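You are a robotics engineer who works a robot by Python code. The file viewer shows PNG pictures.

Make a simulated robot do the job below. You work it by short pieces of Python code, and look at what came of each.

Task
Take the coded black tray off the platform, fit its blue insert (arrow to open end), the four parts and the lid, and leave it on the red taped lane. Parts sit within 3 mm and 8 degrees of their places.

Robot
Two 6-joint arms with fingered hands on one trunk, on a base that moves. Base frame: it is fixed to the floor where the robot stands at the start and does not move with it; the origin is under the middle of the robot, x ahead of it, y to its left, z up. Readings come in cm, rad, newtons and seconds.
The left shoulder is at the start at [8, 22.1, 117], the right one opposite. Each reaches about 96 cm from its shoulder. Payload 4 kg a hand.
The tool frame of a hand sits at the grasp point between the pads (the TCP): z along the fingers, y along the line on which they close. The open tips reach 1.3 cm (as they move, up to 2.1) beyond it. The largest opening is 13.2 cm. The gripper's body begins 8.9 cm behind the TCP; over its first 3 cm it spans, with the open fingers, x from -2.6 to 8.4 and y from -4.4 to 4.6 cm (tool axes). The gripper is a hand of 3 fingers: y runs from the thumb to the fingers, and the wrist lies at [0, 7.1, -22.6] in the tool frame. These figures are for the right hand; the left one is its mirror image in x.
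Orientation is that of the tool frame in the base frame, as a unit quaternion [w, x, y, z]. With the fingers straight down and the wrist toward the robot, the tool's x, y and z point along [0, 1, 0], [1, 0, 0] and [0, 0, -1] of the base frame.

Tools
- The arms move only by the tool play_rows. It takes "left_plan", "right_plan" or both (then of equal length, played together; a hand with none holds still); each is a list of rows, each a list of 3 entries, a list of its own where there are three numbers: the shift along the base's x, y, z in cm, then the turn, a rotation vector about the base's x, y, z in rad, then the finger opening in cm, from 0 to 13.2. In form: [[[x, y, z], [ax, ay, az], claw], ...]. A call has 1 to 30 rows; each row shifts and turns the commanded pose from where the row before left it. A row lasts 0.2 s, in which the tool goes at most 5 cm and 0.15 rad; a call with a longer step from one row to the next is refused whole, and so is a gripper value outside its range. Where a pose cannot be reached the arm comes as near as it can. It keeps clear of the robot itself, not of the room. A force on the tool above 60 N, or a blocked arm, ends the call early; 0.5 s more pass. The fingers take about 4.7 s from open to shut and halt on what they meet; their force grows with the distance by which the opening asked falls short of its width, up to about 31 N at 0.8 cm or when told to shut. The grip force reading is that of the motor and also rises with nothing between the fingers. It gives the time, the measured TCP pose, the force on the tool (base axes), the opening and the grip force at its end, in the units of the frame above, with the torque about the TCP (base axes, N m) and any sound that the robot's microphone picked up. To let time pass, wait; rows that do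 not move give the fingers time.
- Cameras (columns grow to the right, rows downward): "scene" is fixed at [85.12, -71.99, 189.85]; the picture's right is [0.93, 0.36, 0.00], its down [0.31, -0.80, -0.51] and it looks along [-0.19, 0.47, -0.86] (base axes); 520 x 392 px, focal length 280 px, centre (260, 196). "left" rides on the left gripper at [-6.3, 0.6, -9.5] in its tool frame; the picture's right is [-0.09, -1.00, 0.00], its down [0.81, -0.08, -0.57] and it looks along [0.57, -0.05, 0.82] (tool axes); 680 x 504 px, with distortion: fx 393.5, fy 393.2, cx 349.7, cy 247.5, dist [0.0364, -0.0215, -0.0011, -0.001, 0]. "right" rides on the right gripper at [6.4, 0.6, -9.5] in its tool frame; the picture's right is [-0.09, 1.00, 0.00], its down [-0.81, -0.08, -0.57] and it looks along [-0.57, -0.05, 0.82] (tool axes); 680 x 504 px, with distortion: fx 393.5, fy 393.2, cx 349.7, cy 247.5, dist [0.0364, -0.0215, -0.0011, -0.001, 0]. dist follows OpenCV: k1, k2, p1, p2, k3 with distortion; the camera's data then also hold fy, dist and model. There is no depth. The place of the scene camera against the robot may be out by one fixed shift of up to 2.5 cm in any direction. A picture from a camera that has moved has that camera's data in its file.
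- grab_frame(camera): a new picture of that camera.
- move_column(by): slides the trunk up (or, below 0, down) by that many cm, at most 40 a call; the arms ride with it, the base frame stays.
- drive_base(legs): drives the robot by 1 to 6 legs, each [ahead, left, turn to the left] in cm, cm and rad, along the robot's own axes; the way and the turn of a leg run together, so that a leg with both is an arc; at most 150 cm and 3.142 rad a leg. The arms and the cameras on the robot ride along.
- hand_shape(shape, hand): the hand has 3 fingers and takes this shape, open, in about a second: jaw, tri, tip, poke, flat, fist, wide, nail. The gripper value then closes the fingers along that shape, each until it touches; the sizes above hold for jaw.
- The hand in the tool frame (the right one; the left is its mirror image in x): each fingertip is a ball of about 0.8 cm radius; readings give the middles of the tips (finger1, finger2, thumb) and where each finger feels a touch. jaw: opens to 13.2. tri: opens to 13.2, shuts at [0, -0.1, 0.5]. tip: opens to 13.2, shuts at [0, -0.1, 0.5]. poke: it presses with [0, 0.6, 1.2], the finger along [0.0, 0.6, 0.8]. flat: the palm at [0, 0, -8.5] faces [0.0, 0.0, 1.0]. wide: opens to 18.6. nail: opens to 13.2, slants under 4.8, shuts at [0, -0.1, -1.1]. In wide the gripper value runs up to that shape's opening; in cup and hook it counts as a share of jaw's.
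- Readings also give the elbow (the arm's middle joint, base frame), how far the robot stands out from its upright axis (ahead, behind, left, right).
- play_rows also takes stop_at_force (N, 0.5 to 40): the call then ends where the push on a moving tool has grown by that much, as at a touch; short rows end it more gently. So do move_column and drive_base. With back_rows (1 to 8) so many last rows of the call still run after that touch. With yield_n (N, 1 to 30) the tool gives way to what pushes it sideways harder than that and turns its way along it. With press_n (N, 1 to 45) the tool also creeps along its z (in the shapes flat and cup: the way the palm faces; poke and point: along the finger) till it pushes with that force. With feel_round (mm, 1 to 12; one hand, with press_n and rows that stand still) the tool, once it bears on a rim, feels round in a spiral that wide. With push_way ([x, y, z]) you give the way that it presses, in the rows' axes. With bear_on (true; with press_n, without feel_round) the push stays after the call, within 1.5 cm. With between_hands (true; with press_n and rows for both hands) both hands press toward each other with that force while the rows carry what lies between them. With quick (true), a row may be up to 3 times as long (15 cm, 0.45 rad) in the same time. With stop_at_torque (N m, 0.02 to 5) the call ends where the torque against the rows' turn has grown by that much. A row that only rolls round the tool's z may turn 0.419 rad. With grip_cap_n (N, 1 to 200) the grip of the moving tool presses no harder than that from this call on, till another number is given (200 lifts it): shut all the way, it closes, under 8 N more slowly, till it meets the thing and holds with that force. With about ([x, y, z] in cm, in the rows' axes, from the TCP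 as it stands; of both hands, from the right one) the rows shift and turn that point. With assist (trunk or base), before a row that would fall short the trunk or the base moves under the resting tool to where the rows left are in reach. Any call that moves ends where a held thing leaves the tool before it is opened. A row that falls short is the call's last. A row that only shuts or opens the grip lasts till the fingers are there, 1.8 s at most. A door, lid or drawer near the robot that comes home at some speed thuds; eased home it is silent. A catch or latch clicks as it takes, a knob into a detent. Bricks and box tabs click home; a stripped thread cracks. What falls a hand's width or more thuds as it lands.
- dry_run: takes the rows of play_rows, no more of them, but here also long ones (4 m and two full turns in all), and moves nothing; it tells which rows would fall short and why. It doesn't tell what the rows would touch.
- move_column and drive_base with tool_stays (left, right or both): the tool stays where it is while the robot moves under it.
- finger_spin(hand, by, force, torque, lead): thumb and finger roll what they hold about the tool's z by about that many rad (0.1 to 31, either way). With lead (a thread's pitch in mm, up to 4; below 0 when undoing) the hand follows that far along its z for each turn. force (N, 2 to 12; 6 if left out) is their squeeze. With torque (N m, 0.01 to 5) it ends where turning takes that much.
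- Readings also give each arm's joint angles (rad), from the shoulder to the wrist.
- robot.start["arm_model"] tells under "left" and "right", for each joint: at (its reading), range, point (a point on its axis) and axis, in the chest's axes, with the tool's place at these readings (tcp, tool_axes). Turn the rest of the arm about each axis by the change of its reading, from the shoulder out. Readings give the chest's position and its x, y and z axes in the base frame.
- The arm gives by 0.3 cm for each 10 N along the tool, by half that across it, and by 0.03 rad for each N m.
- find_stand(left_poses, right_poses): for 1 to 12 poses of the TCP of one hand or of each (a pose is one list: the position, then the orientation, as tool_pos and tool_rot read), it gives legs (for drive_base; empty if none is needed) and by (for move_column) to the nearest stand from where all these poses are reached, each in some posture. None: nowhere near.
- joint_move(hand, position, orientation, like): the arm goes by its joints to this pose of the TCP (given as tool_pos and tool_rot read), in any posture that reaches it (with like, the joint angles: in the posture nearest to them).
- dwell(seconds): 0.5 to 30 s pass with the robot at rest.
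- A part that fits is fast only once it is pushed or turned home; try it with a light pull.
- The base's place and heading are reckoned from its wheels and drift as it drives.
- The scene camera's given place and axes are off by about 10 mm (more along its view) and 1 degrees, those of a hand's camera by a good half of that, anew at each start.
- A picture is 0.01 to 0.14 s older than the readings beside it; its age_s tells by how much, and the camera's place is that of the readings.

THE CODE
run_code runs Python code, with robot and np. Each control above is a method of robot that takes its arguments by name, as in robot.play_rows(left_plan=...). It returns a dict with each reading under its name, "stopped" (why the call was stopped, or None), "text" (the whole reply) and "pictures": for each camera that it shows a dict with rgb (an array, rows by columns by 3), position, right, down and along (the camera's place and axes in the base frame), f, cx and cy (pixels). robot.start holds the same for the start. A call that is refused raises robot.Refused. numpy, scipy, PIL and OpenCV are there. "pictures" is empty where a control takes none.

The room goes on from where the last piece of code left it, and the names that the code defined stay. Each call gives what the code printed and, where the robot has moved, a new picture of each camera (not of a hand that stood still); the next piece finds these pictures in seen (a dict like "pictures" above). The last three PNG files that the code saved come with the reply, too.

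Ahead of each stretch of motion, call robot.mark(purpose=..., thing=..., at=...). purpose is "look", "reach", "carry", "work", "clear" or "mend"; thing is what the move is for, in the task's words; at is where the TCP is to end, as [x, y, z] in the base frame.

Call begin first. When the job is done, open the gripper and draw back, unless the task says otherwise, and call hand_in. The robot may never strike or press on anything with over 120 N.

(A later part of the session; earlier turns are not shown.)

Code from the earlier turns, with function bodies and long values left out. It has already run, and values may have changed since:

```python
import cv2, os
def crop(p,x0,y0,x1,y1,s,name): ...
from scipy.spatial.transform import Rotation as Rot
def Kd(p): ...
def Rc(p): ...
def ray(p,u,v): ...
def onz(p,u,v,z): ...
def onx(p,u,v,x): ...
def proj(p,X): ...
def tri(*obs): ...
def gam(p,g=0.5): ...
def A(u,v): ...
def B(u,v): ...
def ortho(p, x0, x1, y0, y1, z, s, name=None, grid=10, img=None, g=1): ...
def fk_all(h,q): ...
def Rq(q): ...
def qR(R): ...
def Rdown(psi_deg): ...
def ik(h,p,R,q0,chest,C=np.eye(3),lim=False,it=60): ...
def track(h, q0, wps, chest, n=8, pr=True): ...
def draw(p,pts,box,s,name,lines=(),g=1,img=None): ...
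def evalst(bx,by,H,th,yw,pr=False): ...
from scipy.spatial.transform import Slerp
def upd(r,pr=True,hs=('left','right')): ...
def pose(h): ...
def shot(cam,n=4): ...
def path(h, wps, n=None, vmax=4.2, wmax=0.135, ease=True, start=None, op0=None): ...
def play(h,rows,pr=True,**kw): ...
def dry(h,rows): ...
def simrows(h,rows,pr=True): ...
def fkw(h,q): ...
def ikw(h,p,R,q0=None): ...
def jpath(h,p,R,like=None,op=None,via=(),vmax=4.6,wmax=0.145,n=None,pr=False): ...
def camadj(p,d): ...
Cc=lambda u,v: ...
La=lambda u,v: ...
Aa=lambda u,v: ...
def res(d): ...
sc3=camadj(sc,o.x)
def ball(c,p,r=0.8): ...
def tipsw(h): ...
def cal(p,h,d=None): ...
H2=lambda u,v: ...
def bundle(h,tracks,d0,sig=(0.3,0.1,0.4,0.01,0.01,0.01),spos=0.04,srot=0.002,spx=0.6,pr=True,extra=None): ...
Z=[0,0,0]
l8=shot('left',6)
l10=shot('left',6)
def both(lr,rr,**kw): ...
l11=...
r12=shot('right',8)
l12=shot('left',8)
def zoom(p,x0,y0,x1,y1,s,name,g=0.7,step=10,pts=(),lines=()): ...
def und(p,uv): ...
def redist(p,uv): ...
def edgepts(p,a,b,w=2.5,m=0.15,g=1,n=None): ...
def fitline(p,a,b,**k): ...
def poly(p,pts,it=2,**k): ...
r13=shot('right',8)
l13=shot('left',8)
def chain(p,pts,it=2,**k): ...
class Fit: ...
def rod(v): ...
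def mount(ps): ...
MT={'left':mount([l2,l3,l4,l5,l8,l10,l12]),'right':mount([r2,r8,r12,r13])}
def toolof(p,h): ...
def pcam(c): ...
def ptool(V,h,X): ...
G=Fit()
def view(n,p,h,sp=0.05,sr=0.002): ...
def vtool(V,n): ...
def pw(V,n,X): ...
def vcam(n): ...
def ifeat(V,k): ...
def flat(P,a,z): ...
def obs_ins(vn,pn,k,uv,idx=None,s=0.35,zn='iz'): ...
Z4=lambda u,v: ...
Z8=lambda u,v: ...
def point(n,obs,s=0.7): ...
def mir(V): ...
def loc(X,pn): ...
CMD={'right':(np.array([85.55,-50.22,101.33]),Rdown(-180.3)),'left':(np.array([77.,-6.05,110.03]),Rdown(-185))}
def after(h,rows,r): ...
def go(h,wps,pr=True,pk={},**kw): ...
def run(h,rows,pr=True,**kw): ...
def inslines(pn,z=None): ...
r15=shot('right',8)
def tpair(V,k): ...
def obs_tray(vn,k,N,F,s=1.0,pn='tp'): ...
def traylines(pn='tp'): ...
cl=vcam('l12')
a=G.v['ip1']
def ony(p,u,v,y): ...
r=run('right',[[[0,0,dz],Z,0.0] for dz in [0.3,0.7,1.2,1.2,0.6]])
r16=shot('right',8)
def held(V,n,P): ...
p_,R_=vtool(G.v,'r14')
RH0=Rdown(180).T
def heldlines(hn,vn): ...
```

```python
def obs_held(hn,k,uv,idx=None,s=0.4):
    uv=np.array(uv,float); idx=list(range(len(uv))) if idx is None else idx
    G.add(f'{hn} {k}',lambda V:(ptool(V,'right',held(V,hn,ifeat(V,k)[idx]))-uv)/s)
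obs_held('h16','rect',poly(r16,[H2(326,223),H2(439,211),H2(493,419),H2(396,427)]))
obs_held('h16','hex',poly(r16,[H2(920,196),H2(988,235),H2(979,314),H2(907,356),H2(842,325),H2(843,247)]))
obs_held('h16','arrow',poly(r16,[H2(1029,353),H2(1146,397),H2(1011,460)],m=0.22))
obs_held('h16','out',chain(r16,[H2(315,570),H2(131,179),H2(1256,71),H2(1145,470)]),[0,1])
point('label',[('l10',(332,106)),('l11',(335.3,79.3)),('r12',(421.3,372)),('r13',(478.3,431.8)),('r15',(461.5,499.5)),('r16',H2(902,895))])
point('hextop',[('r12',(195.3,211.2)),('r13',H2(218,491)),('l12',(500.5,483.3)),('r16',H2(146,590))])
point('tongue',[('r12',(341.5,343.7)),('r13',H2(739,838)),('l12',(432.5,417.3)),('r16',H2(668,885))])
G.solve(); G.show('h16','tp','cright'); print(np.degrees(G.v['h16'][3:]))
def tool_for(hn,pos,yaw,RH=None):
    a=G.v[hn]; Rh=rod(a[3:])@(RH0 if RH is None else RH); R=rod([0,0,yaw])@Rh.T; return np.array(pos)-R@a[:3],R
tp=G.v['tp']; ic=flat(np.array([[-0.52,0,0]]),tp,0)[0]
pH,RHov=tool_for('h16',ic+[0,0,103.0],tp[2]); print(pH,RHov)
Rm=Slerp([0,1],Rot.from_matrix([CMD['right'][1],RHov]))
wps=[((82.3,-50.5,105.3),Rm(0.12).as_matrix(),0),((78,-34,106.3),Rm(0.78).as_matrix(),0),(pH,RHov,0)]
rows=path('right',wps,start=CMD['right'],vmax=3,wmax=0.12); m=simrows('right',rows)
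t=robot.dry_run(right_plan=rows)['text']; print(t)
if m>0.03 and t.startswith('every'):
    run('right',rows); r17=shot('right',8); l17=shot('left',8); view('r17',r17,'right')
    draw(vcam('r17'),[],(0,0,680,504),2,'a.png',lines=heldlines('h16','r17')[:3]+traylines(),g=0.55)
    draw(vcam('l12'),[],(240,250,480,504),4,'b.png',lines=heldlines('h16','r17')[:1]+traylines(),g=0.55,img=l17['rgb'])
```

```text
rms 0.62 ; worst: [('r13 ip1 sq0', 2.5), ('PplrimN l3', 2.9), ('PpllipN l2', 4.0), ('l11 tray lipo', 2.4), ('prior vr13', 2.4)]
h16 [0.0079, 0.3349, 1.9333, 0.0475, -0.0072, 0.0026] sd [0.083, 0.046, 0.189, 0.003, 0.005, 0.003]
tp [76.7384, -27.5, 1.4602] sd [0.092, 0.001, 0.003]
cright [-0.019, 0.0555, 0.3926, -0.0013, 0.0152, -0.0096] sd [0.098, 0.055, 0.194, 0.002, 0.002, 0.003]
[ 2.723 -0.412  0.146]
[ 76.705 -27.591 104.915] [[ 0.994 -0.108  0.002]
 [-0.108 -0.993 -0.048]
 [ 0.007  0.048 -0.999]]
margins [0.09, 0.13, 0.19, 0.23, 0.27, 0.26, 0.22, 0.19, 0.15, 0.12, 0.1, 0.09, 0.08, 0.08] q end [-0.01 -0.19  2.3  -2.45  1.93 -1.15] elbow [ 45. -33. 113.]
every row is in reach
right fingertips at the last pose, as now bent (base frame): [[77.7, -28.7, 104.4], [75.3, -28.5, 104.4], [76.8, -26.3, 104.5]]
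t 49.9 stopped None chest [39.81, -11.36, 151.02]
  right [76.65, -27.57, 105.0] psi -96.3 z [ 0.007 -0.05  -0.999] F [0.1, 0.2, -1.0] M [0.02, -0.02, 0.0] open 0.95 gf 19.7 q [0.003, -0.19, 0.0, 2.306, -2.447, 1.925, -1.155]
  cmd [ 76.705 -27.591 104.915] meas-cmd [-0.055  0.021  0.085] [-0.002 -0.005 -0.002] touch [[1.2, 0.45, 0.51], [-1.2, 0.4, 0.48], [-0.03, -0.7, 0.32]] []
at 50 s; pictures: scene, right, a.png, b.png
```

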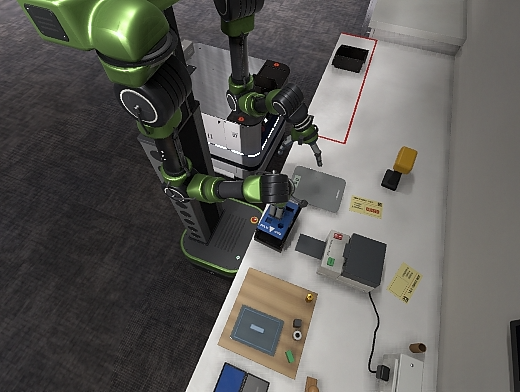

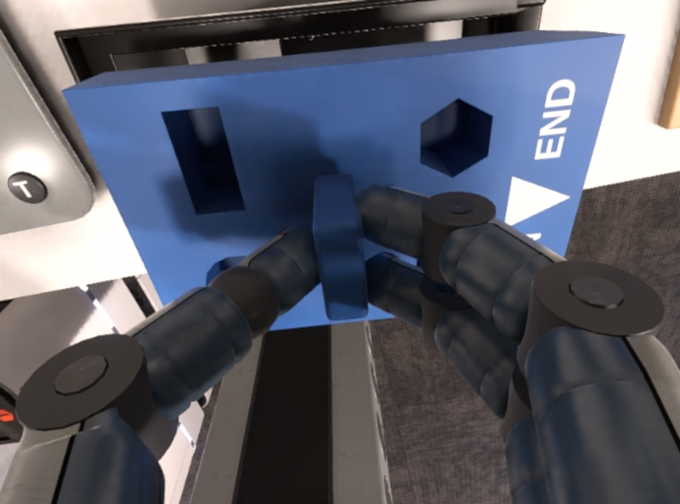

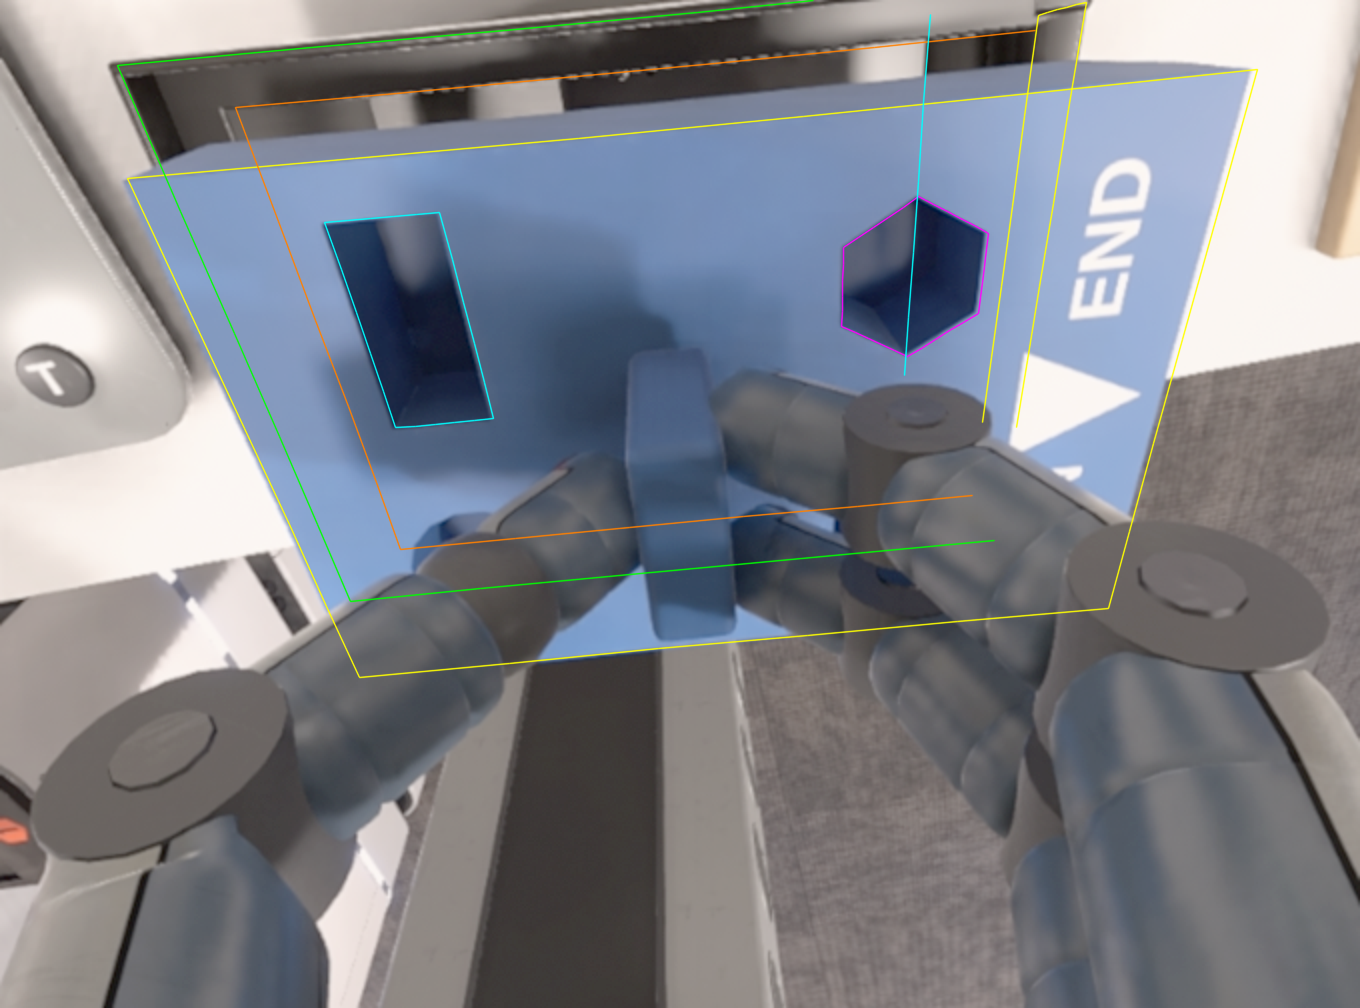

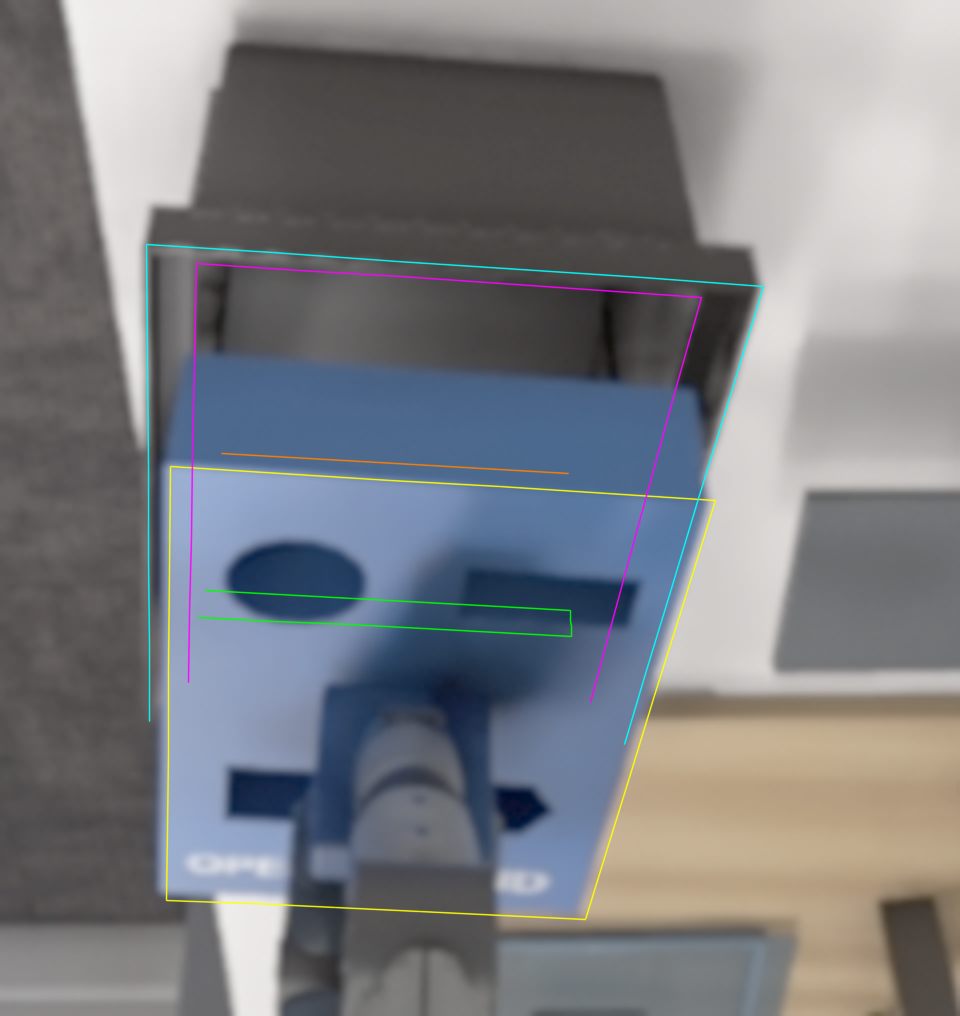

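```python
def lshift(p,box=(280,120,620,300)):
    x0,y0,x1,y1=box; g=lambda q:cv2.GaussianBlur(q['rgb'][y0:y1,x0:x1,1].astype(np.float32),(0,0),0.8)
    m=np.ones((y1-y0,x1-x0),np.uint8); m[100:,240:]=0
    W=np.eye(2,3,dtype=np.float32); hp=lambda a:a-cv2.GaussianBlur(a,(0,0),4)
    cc,W=cv2.findTransformECC(hp(g(l12)),hp(g(p)),W,cv2.MOTION_TRANSLATION,(3,60,1e-5),m,1); return W[:,2].astype(float)
sh=lshift(l17); print('left shift',sh,lshift(l13))
Zb=lambda u,v:(240+u/4-.375,250+v/4-.375)
G.var('h17',G.v['h16'])
for k in ['rect','hex','arrow']: obs_held('h17',k,poly(r17,ptool(G.v,'right',held(G.v,'h16',ifeat(G.v,k))),m=0.2))
obs_held('h17','out',chain(r17,[H2(315,570),H2(125,181),H2(1251,70),H2(1142,470)]),[0,1])
def obs_heldL(hn,vn,k,uv,P,s=0.5,fn=None):
    fn=fn or held
    def f(V):
        p,R=vtool(V,vn); return (pw(V,'l12',fn(V,hn,P(V))@R.T+p)-uv)/s
    G.add(f'{hn} L {k}',f)
o=poly(l17,[Zb(707,498),Zb(578,913),Zb(158,892),Zb(163,464)],w=1.8); print(o)
obs_heldL('h17','r17','out',o-sh,lambda V:ifeat(V,'out'))
obs_heldL('h17','r17','rect',poly(l17,[Zb(640,581),Zb(628,628),Zb(461,617),Zb(468,570)],w=1.8)-sh,lambda V:ifeat(V,'rect'))
zoom(r17,40,10,200,110,7,'a.png',g=0.45); zoom(r17,440,0,600,60,7,'b.png',g=0.45)
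obs_tray('r17','rimb',None,H2(110,64)); obs_tray('r17','ledb',None,H2(227,109))
point('T',[('r17',H2(55,375)),('l12',(343.3,172.5))],1.5)
G.solve(); G.show('cright','cleft','armL','h17','tp','tledb','tlipi','trimb','vr17','idim')
def in_tray(X): return (X-np.r_[G.v['tp'][:2],0])@rod([0,0,G.v['tp'][2]])
p,R=vtool(G.v,'r17'); o=ifeat(G.v,'out'); print(in_tray(held(G.v,'h17',np.r_[o,o-[0,0,2.45]])@R.T+p))
```

```text
left shift [0.107 0.55 ] [-0.047  0.219]
[[416.805 375.102]
 [383.868 478.505]
 [279.512 472.032]
 [280.552 365.299]]
rms 0.63 ; worst: [('r13 ip1 sq0', 2.6), ('PplrimN l3', 2.9), ('PpllipN l2', 3.9), ('l11 tray lipo', 2.5), ('prior vr13', 2.6)]
cright [-0.0742, 0.0413, 0.452, -0.0018, 0.0154, -0.0083] sd [0.07, 0.051, 0.182, 0.002, 0.002, 0.003]
cleft [-0.4704, -0.7673, 0.0266, -0.0006, 0.0007, 0.014] sd [0.095, 0.066, 0.194, 0.002, 0.002, 0.003]
armL [-0.0527, -0.0104, 0.0899] sd [0.077, 0.107, 0.088]
h17 [-0.0487, 0.2908, 1.9998, 0.0593, -0.0027, 0.0043] sd [0.059, 0.038, 0.178, 0.002, 0.004, 0.003]
tp [76.7685, -27.5, 1.462] sd [0.065, 0.001, 0.003]
tledb [7.0639] sd [0.079]
tlipi [-7.982, 4.6939, 95.3963] sd [0.085, 0.031, 0.188]
trimb [8.1897, 5.4999, 99.5363] sd [0.073, 0.03, 0.187]
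vr17 [-0.0168, 0.0034, -0.0535, -0.0009, -0.0009, -0.0024] sd [0.047, 0.046, 0.044, 0.002, 0.002, 0.002]
idim [14.3476, 9.0566] sd [0.043, 0.029]
[[  6.622  -4.36  103.027]
 [ -7.724  -4.282 102.894]
 [ -7.674   4.774 102.805]
 [  6.672   4.696 102.938]
 [  6.645  -4.384 100.578]
 [ -7.702  -4.307 100.445]
 [ -7.652   4.749 100.355]
 [  6.695   4.672 100.488]]
at 50 s; pictures: a.png, b.png
```

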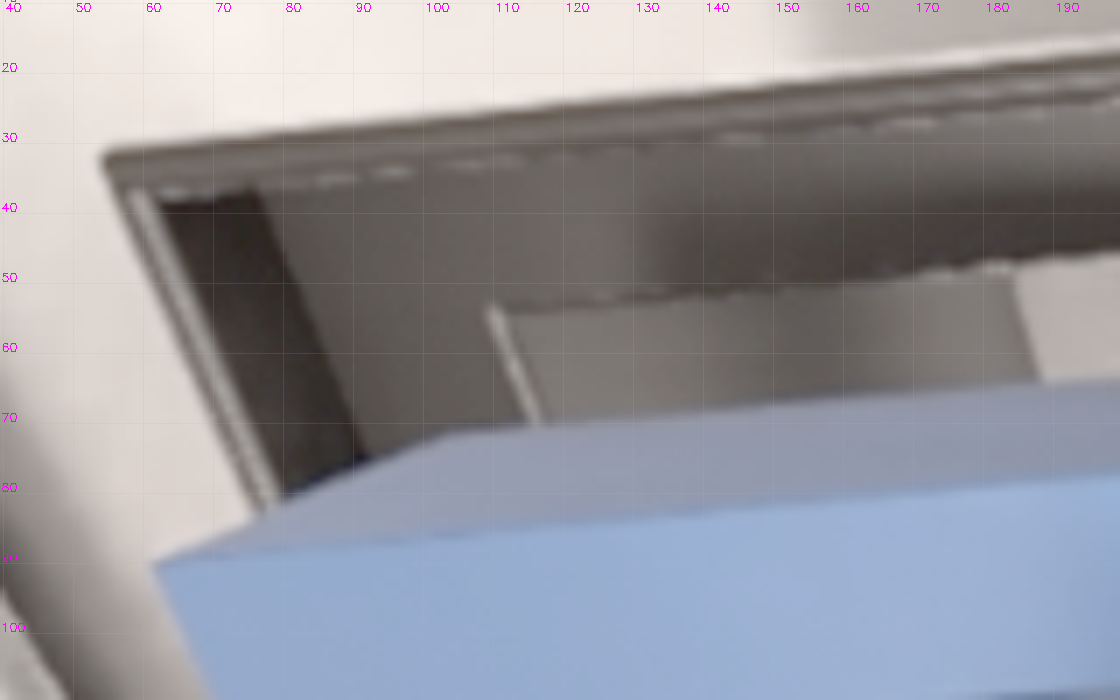

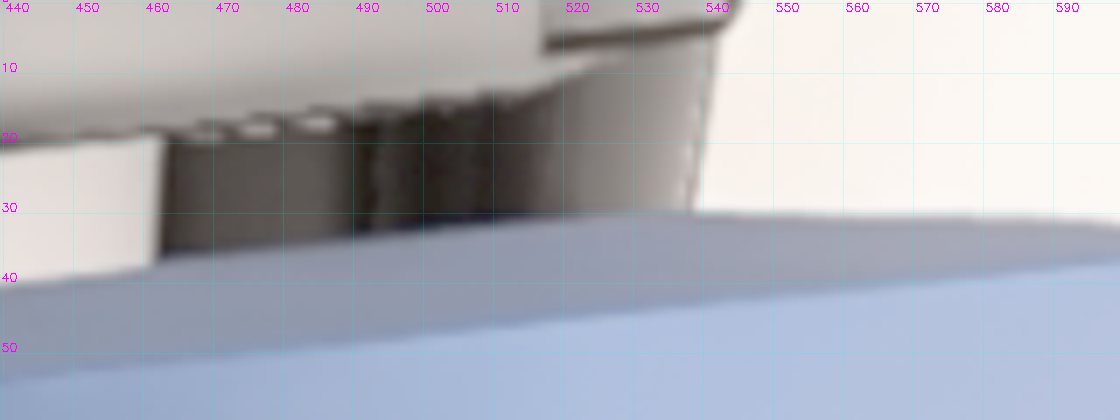

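```python
def corr(vn,pt,Rt):
    # command that takes the tool from its estimated true pose in view vn to (pt,Rt)
    p,R=vtool(G.v,vn); cp,cR=CMD['right']; return cp+(pt-p),(Rt@R.T)@cR
tp=G.v['tp']; ic=flat(np.array([[-0.46,0,0]]),tp,0)[0]
pc,Rcmd=corr('r17',*tool_for('h17',ic+[0,0,101.45],tp[2])); print(pc-CMD['right'][0])
go('right',[(pc,Rcmd,0)],pk=dict(n=3))
def measure_insert(i,prev):
    rp=shot('right',8); lp=shot('left',8); vn='r%d'%i; hn='h%d'%i; view(vn,rp,'right',0.07,0.003); sh=lshift(lp); G.var(hn,G.v[prev])
    for k in ['rect','hex','arrow']: obs_held(hn,k,poly(rp,ptool(G.v,'right',held(G.v,prev,ifeat(G.v,k))),m=0.2))
    G.solve([hn],False); p,R=vtool(G.v,vn)
    for k in ['out','rect']:
        uv=poly(lp,pw(G.v,'l12',held(G.v,hn,ifeat(G.v,k))@R.T+p)+sh,w=2.5); obs_heldL(hn,vn,k,uv-sh,lambda V,k=k:ifeat(V,k))
    G.solve([hn,'v'+vn]); G.show(hn,'v'+vn)
    p,R=vtool(G.v,vn); o=ifeat(G.v,'out'); print(in_tray(held(G.v,hn,o-[0,0,2.45])@R.T+p))
    draw(vcam(vn),[],(0,0,680,504),2,'a.png',lines=heldlines(hn,vn)[:3]+traylines()[:2],g=0.55)
    draw(vcam('l12'),[],(240,250,480,504),4,'b.png',lines=heldlines(hn,vn)[:1]+traylines()[:2],g=0.55,img=lp['rgb']); return rp,lp
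r18,l18=measure_insert(18,'h17')
```

```text
[ 0.232  0.06  -1.47 ]
t 51.0 stopped None chest [39.81, -11.36, 151.02]
  right [76.91, -27.49, 103.36] psi -96.2 z [-0.003 -0.05  -0.999] F [-1.2, 0.0, -1.7] M [0.03, -0.04, -0.05] open 0.95 gf 19.9 q [-0.002, -0.195, 0.0, 2.262, -2.457, 1.894, -1.18]
  cmd [ 76.938 -27.531 103.445] meas-cmd [-0.028  0.041 -0.085] [ 0.006 -0.006 -0.006] touch [[1.21, 0.42, 0.54], [-1.07, 0.45, 0.5], [0.05, -0.86, 0.3]] []
rms 1.32 ; worst: [('h18 L out', 5.7)]
h18 [-0.0442, 0.2904, 1.9951, 0.059, -0.0021, 0.0042] sd [0.005, 0.004, 0.012, 0.002, 0.004, 0.001]
vr18 [-0.1168, 0.0159, 0.01, 0.0009, -0.001, 0.0007] sd [0.021, 0.053, 0.039, 0.003, 0.003, 0.002]
[[ 6.908 -4.539 99.056]
 [-7.439 -4.521 98.916]
 [-7.428  4.536 98.897]
 [ 6.919  4.518 99.037]]
at 51 s; pictures: scene, right, a.png, b.png
```

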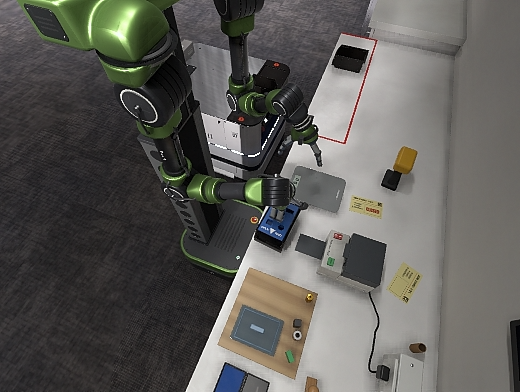

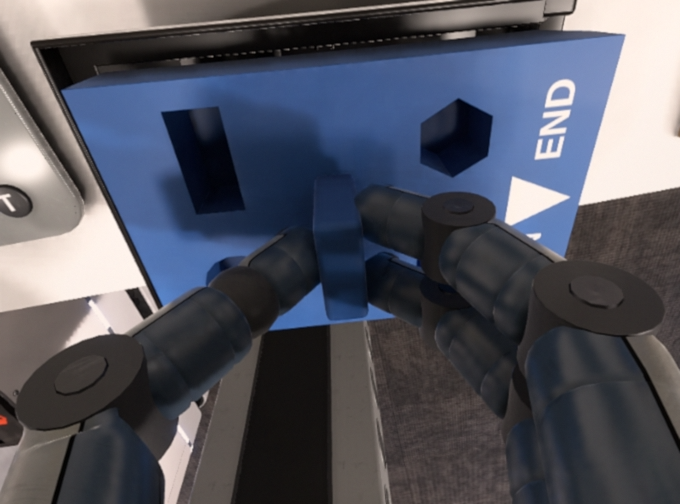

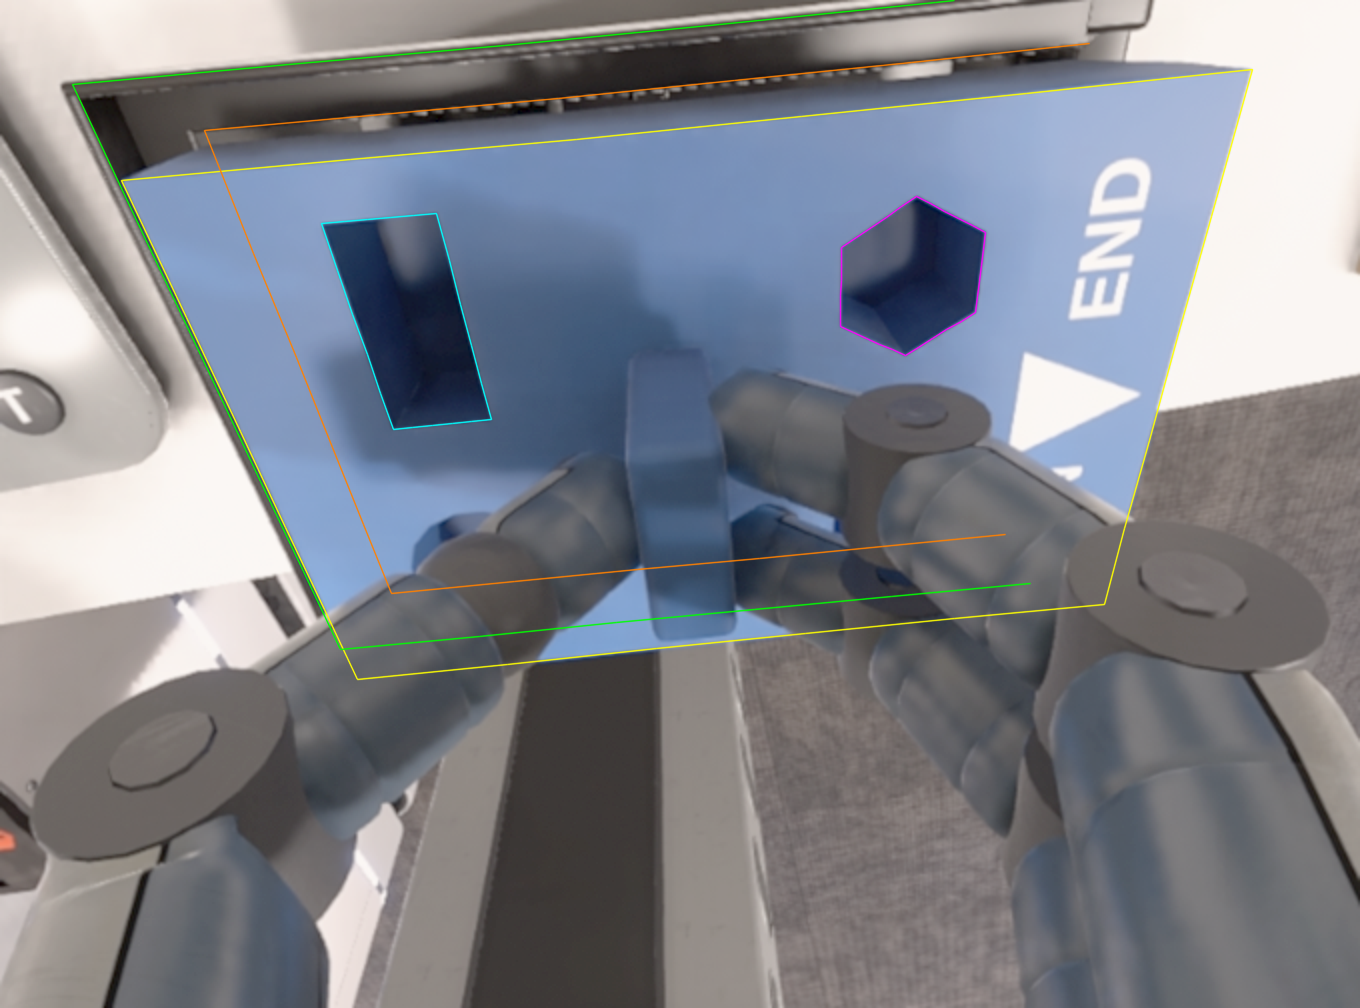

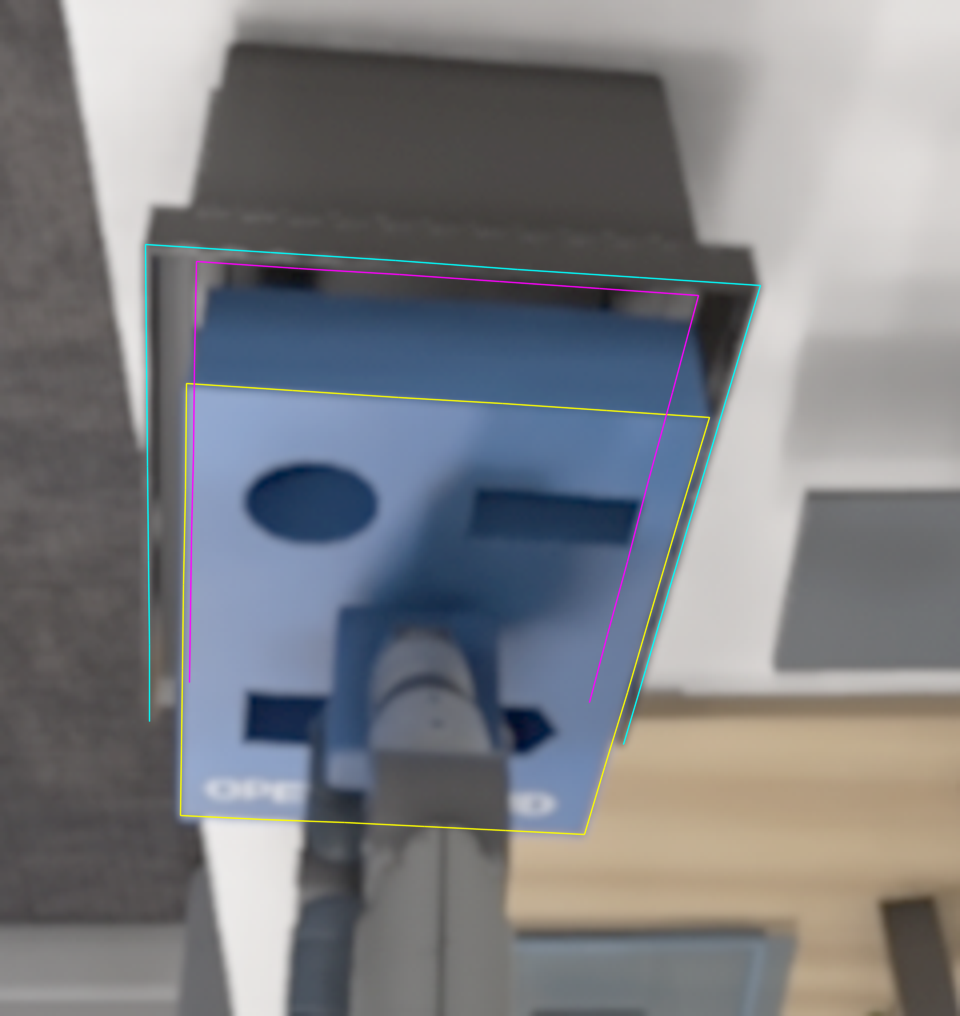

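```python
G.terms=[t for t in G.terms if t[0]!='h18 L out']
obs_tray('r18','rimb',None,H2(62,83)); obs_tray('r18','ledb',None,H2(195,132))
rows=[[[0,0,-d],Z,0.0] for d in [0.25,0.25,0.3]+[0.45]*12+[0.25]*6]
r=run('right',rows,stop_at_force=3.5)
r19=shot('right',8); l19=shot('left',8); view('r19',r19,'right',0.07,0.003)
draw(vcam('r19'),[],(0,0,680,504),2,'a.png',lines=heldlines('h18','r19')[:3]+traylines()[:2],g=0.55)
```

```text
t 55.7 stopped stopped in row 21 (right hand): the force on the tool changed by as much as was asked; the commanded pose now lies on the row's line, as far along as the tool got chest [39.83, -11.37, 151.01]
  right [76.94, -27.36, 96.46] psi -96.2 z [-0.003 -0.05  -0.999] F [-0.1, 0.3, 0.6] M [-0.01, 0.0, 0.01] open 0.96 gf 20.2 q [-0.003, -0.25, 0.0, 2.1, -2.491, 1.721, -1.316]
  cmd [ 76.938 -27.531  96.46 ] meas-cmd [0.002 0.171 0.   ] [ 0.006 -0.006 -0.006] touch [[1.13, 0.37, 0.43], [-1.08, 0.39, 0.43], [0.05, -0.84, 0.42]] []
at 56 s; pictures: scene, right, a.png
```

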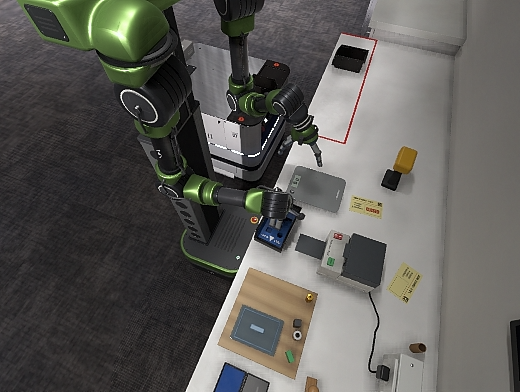

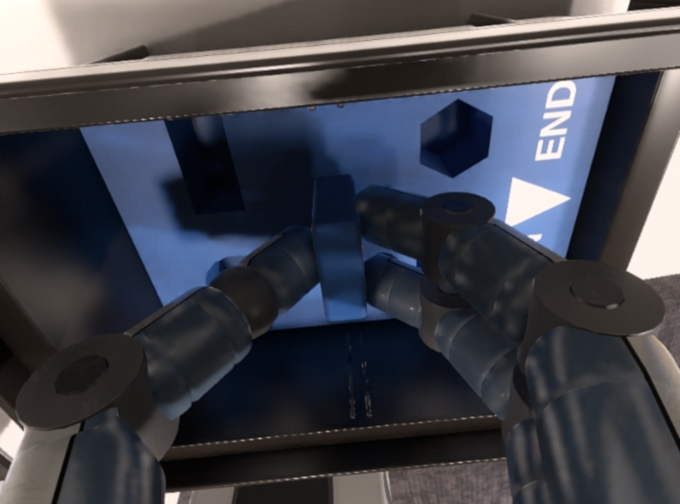

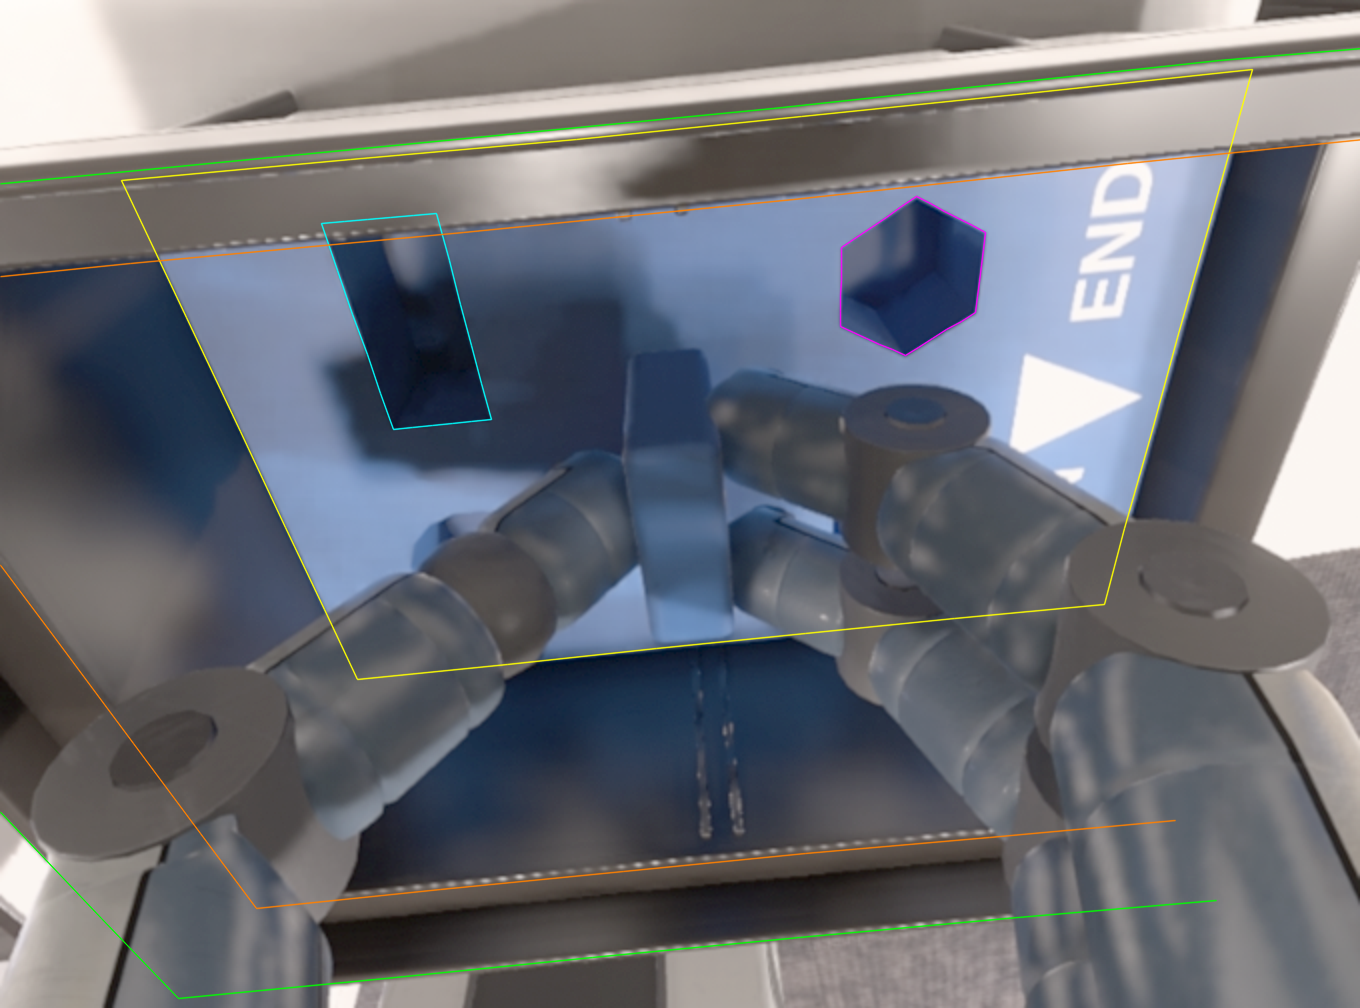

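```python
def tcam(h='right'):
    d=G.v['c'+h]; t,Rm=MT[h]; q=dict(r19); M=rod(d[3:])@Rm; q['position']=t+d[:3]; q['right'],q['down'],q['along']=M.T; return q
tc=tcam()
for n,uv,x in [('th DIP',(243,298),0),('th DIP edge',(210,295),0),('th PIP',(81,376),1.15),('th PIP edge',(16,405),1.1),('f DIP',(458,206),2.15),('f DIP edge',(495,208),2.1),('f PIP',(597,292),2.35),('f PIP edge',(664,308),2.3),
  ('open3.5 th DIP',(199,303),0),('th PIP',(33,392),1.15),('f DIP',(526,205),2.15),('f PIP',(668,298),2.35)]:
    print(n,onx(tc,*uv,x))
c12=vcam('r12'); print('brd',G.v['Pbrd'],'hextop',G.v['Phextop'])
zoom(r12,120,0,250,100,8,'a.png',g=0.55); zoom(r13,70,160,190,275,8,'b.png',g=0.7); zoom(l8,470,390,560,504,8,'c.png',g=0.5)
print('pocket depth',tri((vcam('r14'),*H2(440,368)),(vcam('r13'),290.3,86.7)),G.v['iz'])
```

```text
th DIP [ 0.    -2.575 -1.612]
th DIP edge [ 0.    -3.46  -1.411]
th PIP [ 1.15  -4.324 -4.68 ]
th PIP edge [ 1.1   -5.141 -5.14 ]
f DIP [ 2.15   2.537 -1.634]
f DIP edge [ 2.1    3.27  -1.749]
f PIP [ 2.35   3.738 -4.739]
f PIP edge [ 2.3    4.438 -5.073]
open3.5 th DIP [ 0.    -3.651 -1.69 ]
th PIP [ 1.15  -4.966 -4.947]
f DIP [ 2.15   3.864 -1.811]
f PIP [ 2.35   4.554 -4.942]
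brd [ 72.481 -45.536  92.738] hextop [ 94.699 -48.69   97.635]
pocket depth (array([ 87.489, -52.949,  93.376]), [0.26313595585981076, 0.23142259272361287]) [95.219]
at 56 s; pictures: a.png, b.png, c.png
```

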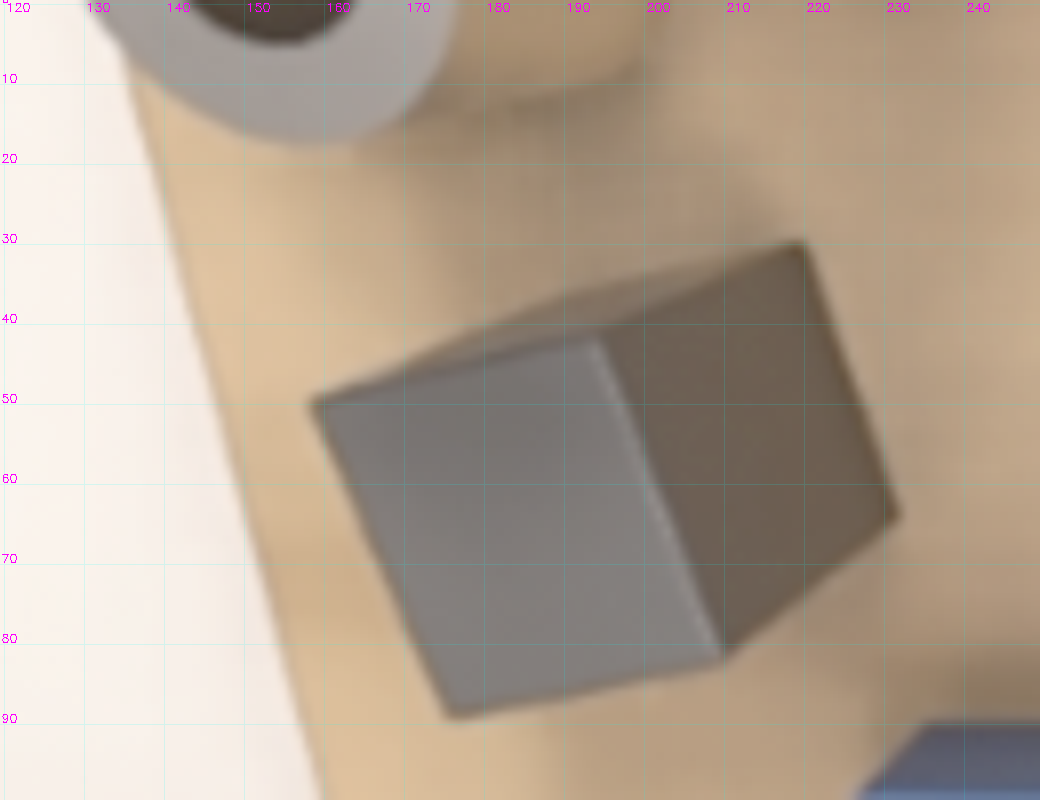

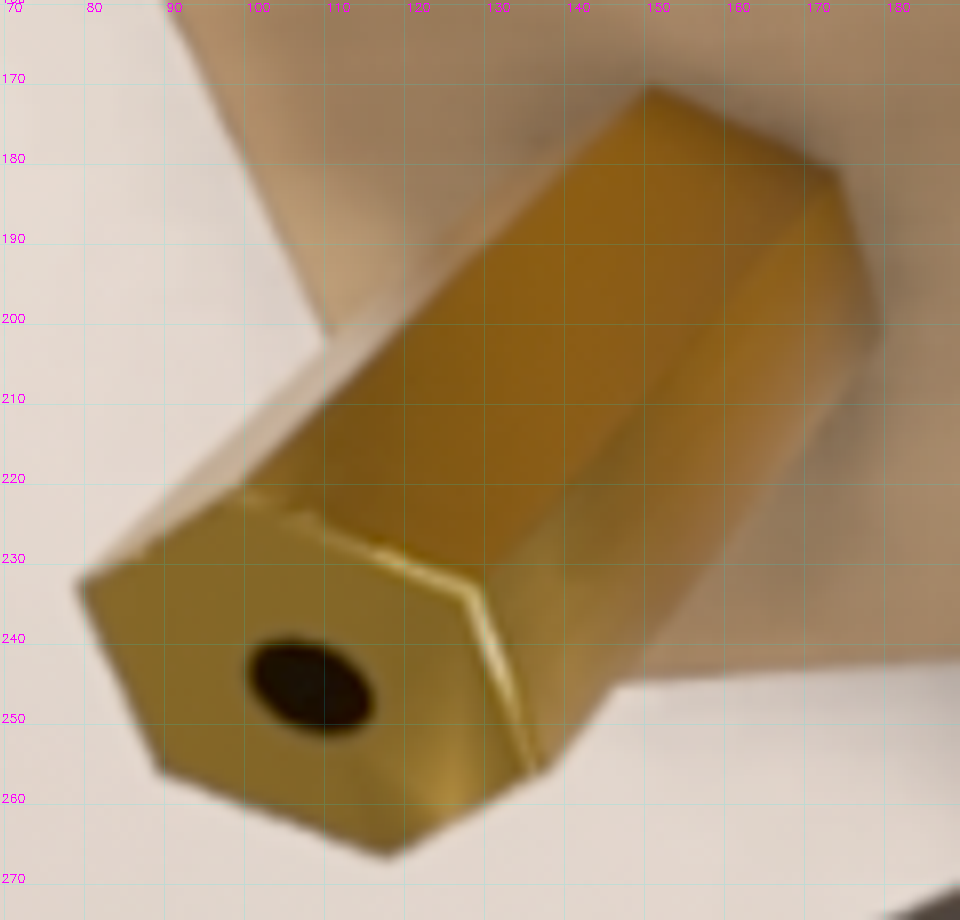

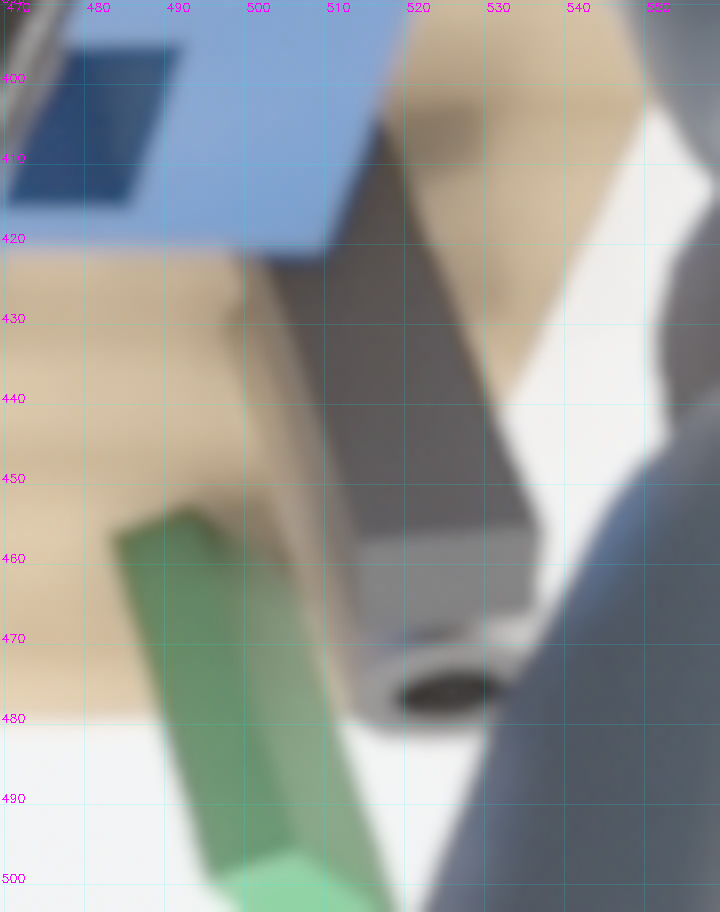

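```python
c12,c13,c8=vcam('r12'),vcam('r13'),vcam('l8'); zb=G.v['Pbrd'][2]
def desc(P):
    P=np.array(P)[:,:2]; d=np.roll(P,-1,0)-P; print(' centre',P.mean(0),'sides',np.linalg.norm(d,axis=1),'dirs',np.degrees(np.arctan2(d[:,1],d[:,0])).round(1))
print('hex'); desc([onz(c13,*uv,97.65) for uv in [(78.7,232.3),(99,221),(129.3,233),(138,256.3),(118,267.3),(89,256)]])
print([onz(c13,*uv,zb) for uv in [(151,170),(174,180.5)]],[onz(c13,*uv,97.65) for uv in [(99,221),(129.3,233)]])
for z in [97.3,97.65,98]:
    print('sq',z); desc([onz(c12,*uv,z) for uv in [(157.7,49.3),(194.3,41),(210.5,82.3),(175.5,90)]]); print(onz(c12,194.3,41,z),onz(c12,220,29.3,zb))
print('green bottom',[onz(c8,*uv,zb) for uv in [(483,456.3),(493.5,452.5)]],'top',[onz(c8,*uv,97.65) for uv in [(495.5,500),(506.5,495.5)]])
print('ring',[onz(c12,*uv,97.65) for uv in [(130,0),(177,0),(158,17.7),(153,-5)]],onz(c8,525.5,476,97.65))
s19=shot('scene',8)
ortho(sc3,84,100,-74,-44,97.65,40,'a.png',grid=1,img=s19['rgb'])
```

```text
hex
 centre [ 94.68  -48.718] sides [1.035 1.064 1.07  1.079 1.078 1.082] dirs [-156.9  146.    85.2   24.7  -35.7  -95.9]
[array([ 94.745, -49.695,  92.738]), array([ 93.859, -49.086,  92.738])] [array([ 94.592, -49.76 ,  97.65 ]), array([ 93.71 , -49.165,  97.65 ])]
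sq 97.3
 centre [ 93.379 -57.224] sides [1.993 2.    2.01  2.011] dirs [-168.7  101.7   11.6  -78.8]
[ 92.601 -58.401  97.3  ] [ 92.504 -58.449  92.738]
sq 97.65
 centre [ 93.245 -57.287] sides [1.962 1.969 1.979 1.979] dirs [-168.7  101.7   11.6  -78.8]
[ 92.479 -58.446  97.65 ] [ 92.504 -58.449  92.738]
sq 98
 centre [ 93.111 -57.35 ] sides [1.931 1.938 1.948 1.948] dirs [-168.7  101.7   11.6  -78.8]
[ 92.358 -58.49   98.   ] [ 92.504 -58.449  92.738]
green bottom [array([ 92.46 , -66.095,  92.738]), array([ 93.462, -65.293,  92.738])] top [array([ 92.069, -64.811,  97.65 ]), array([ 92.944, -63.853,  97.65 ])]
ring [array([ 95.112, -60.153,  97.65 ]), array([ 92.895, -60.164,  97.65 ]), array([ 93.997, -59.436,  97.65 ]), array([ 93.97 , -60.357,  97.65 ])] [ 93.841 -59.975  97.65 ]
at 56 s; pictures: a.png
```

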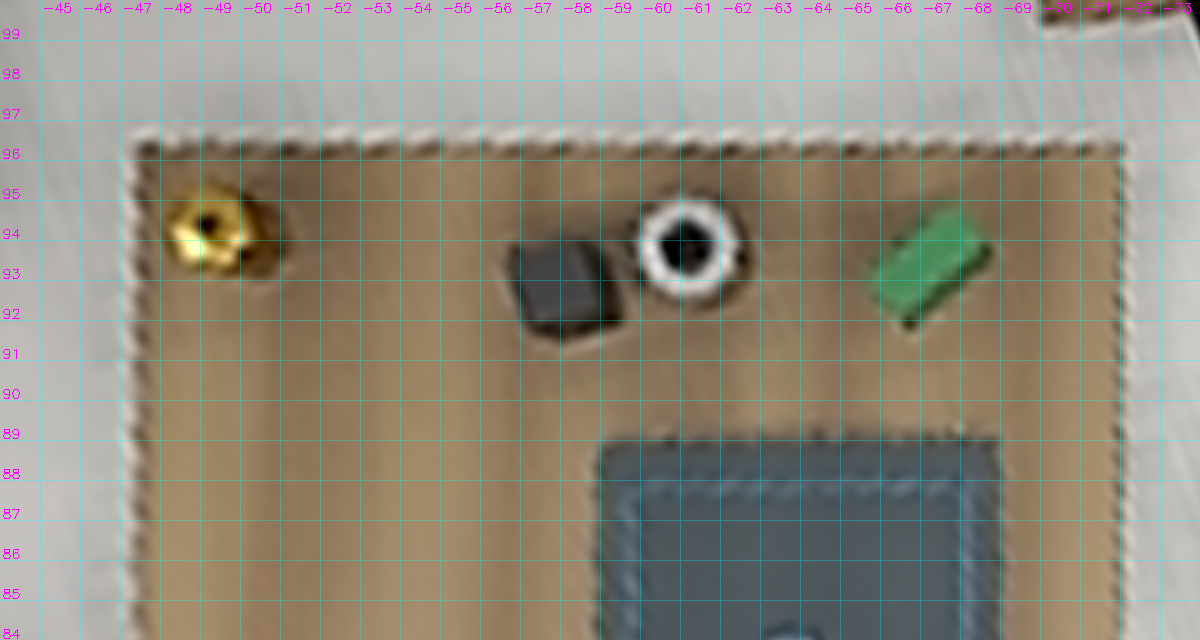

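```python
robot.mark(purpose='clear',thing='blue insert',at=[77,-28,102.5])
run('right',[[Z,Z,2.3]],pr=False)
p0=CMD['right'][0]
go('right',[(p0+[0,0,2.5],None,2.6),(p0+[0,-0.8,6.0],-98,3.6)],pk=dict(vmax=2.0))
r20=shot('right',8); l20=shot('left',8); view('r20',r20,'right',0.07,0.003)
tp=G.v['tp']; ic=flat(np.array([[-0.46,0,0]]),tp,0)[0]; G.var('ip2',[ic[0],ic[1],tp[2]]); G.var('iz2',[94.5])
draw(vcam('r20'),[],(0,0,680,504),2,'a.png',lines=inslines('ip2',G.v['iz2'])+traylines()[:2],g=0.55)
draw(vcam('l12'),[],(240,250,480,504),4,'b.png',lines=inslines('ip2',G.v['iz2'])[1:]+traylines()[:1],g=0.55,img=l20['rgb'])
```

```text
t 58.9 stopped None chest [39.81, -11.36, 151.02]
  right [76.97, -28.33, 102.38] psi -98.0 z [ 0.006 -0.004 -1.   ] F [0.2, 0.9, 0.5] M [0.03, 0.01, 0.02] open 3.73 gf 0.0 q [0.068, -0.22, 0.0, 2.241, -2.41, 1.861, -1.225]
  cmd [ 76.938 -28.331 102.46 ] meas-cmd [ 0.032  0.001 -0.08 ] [-0.004 -0.006 -0.   ] touch None []
at 59 s; pictures: scene, right, a.png, b.png
```

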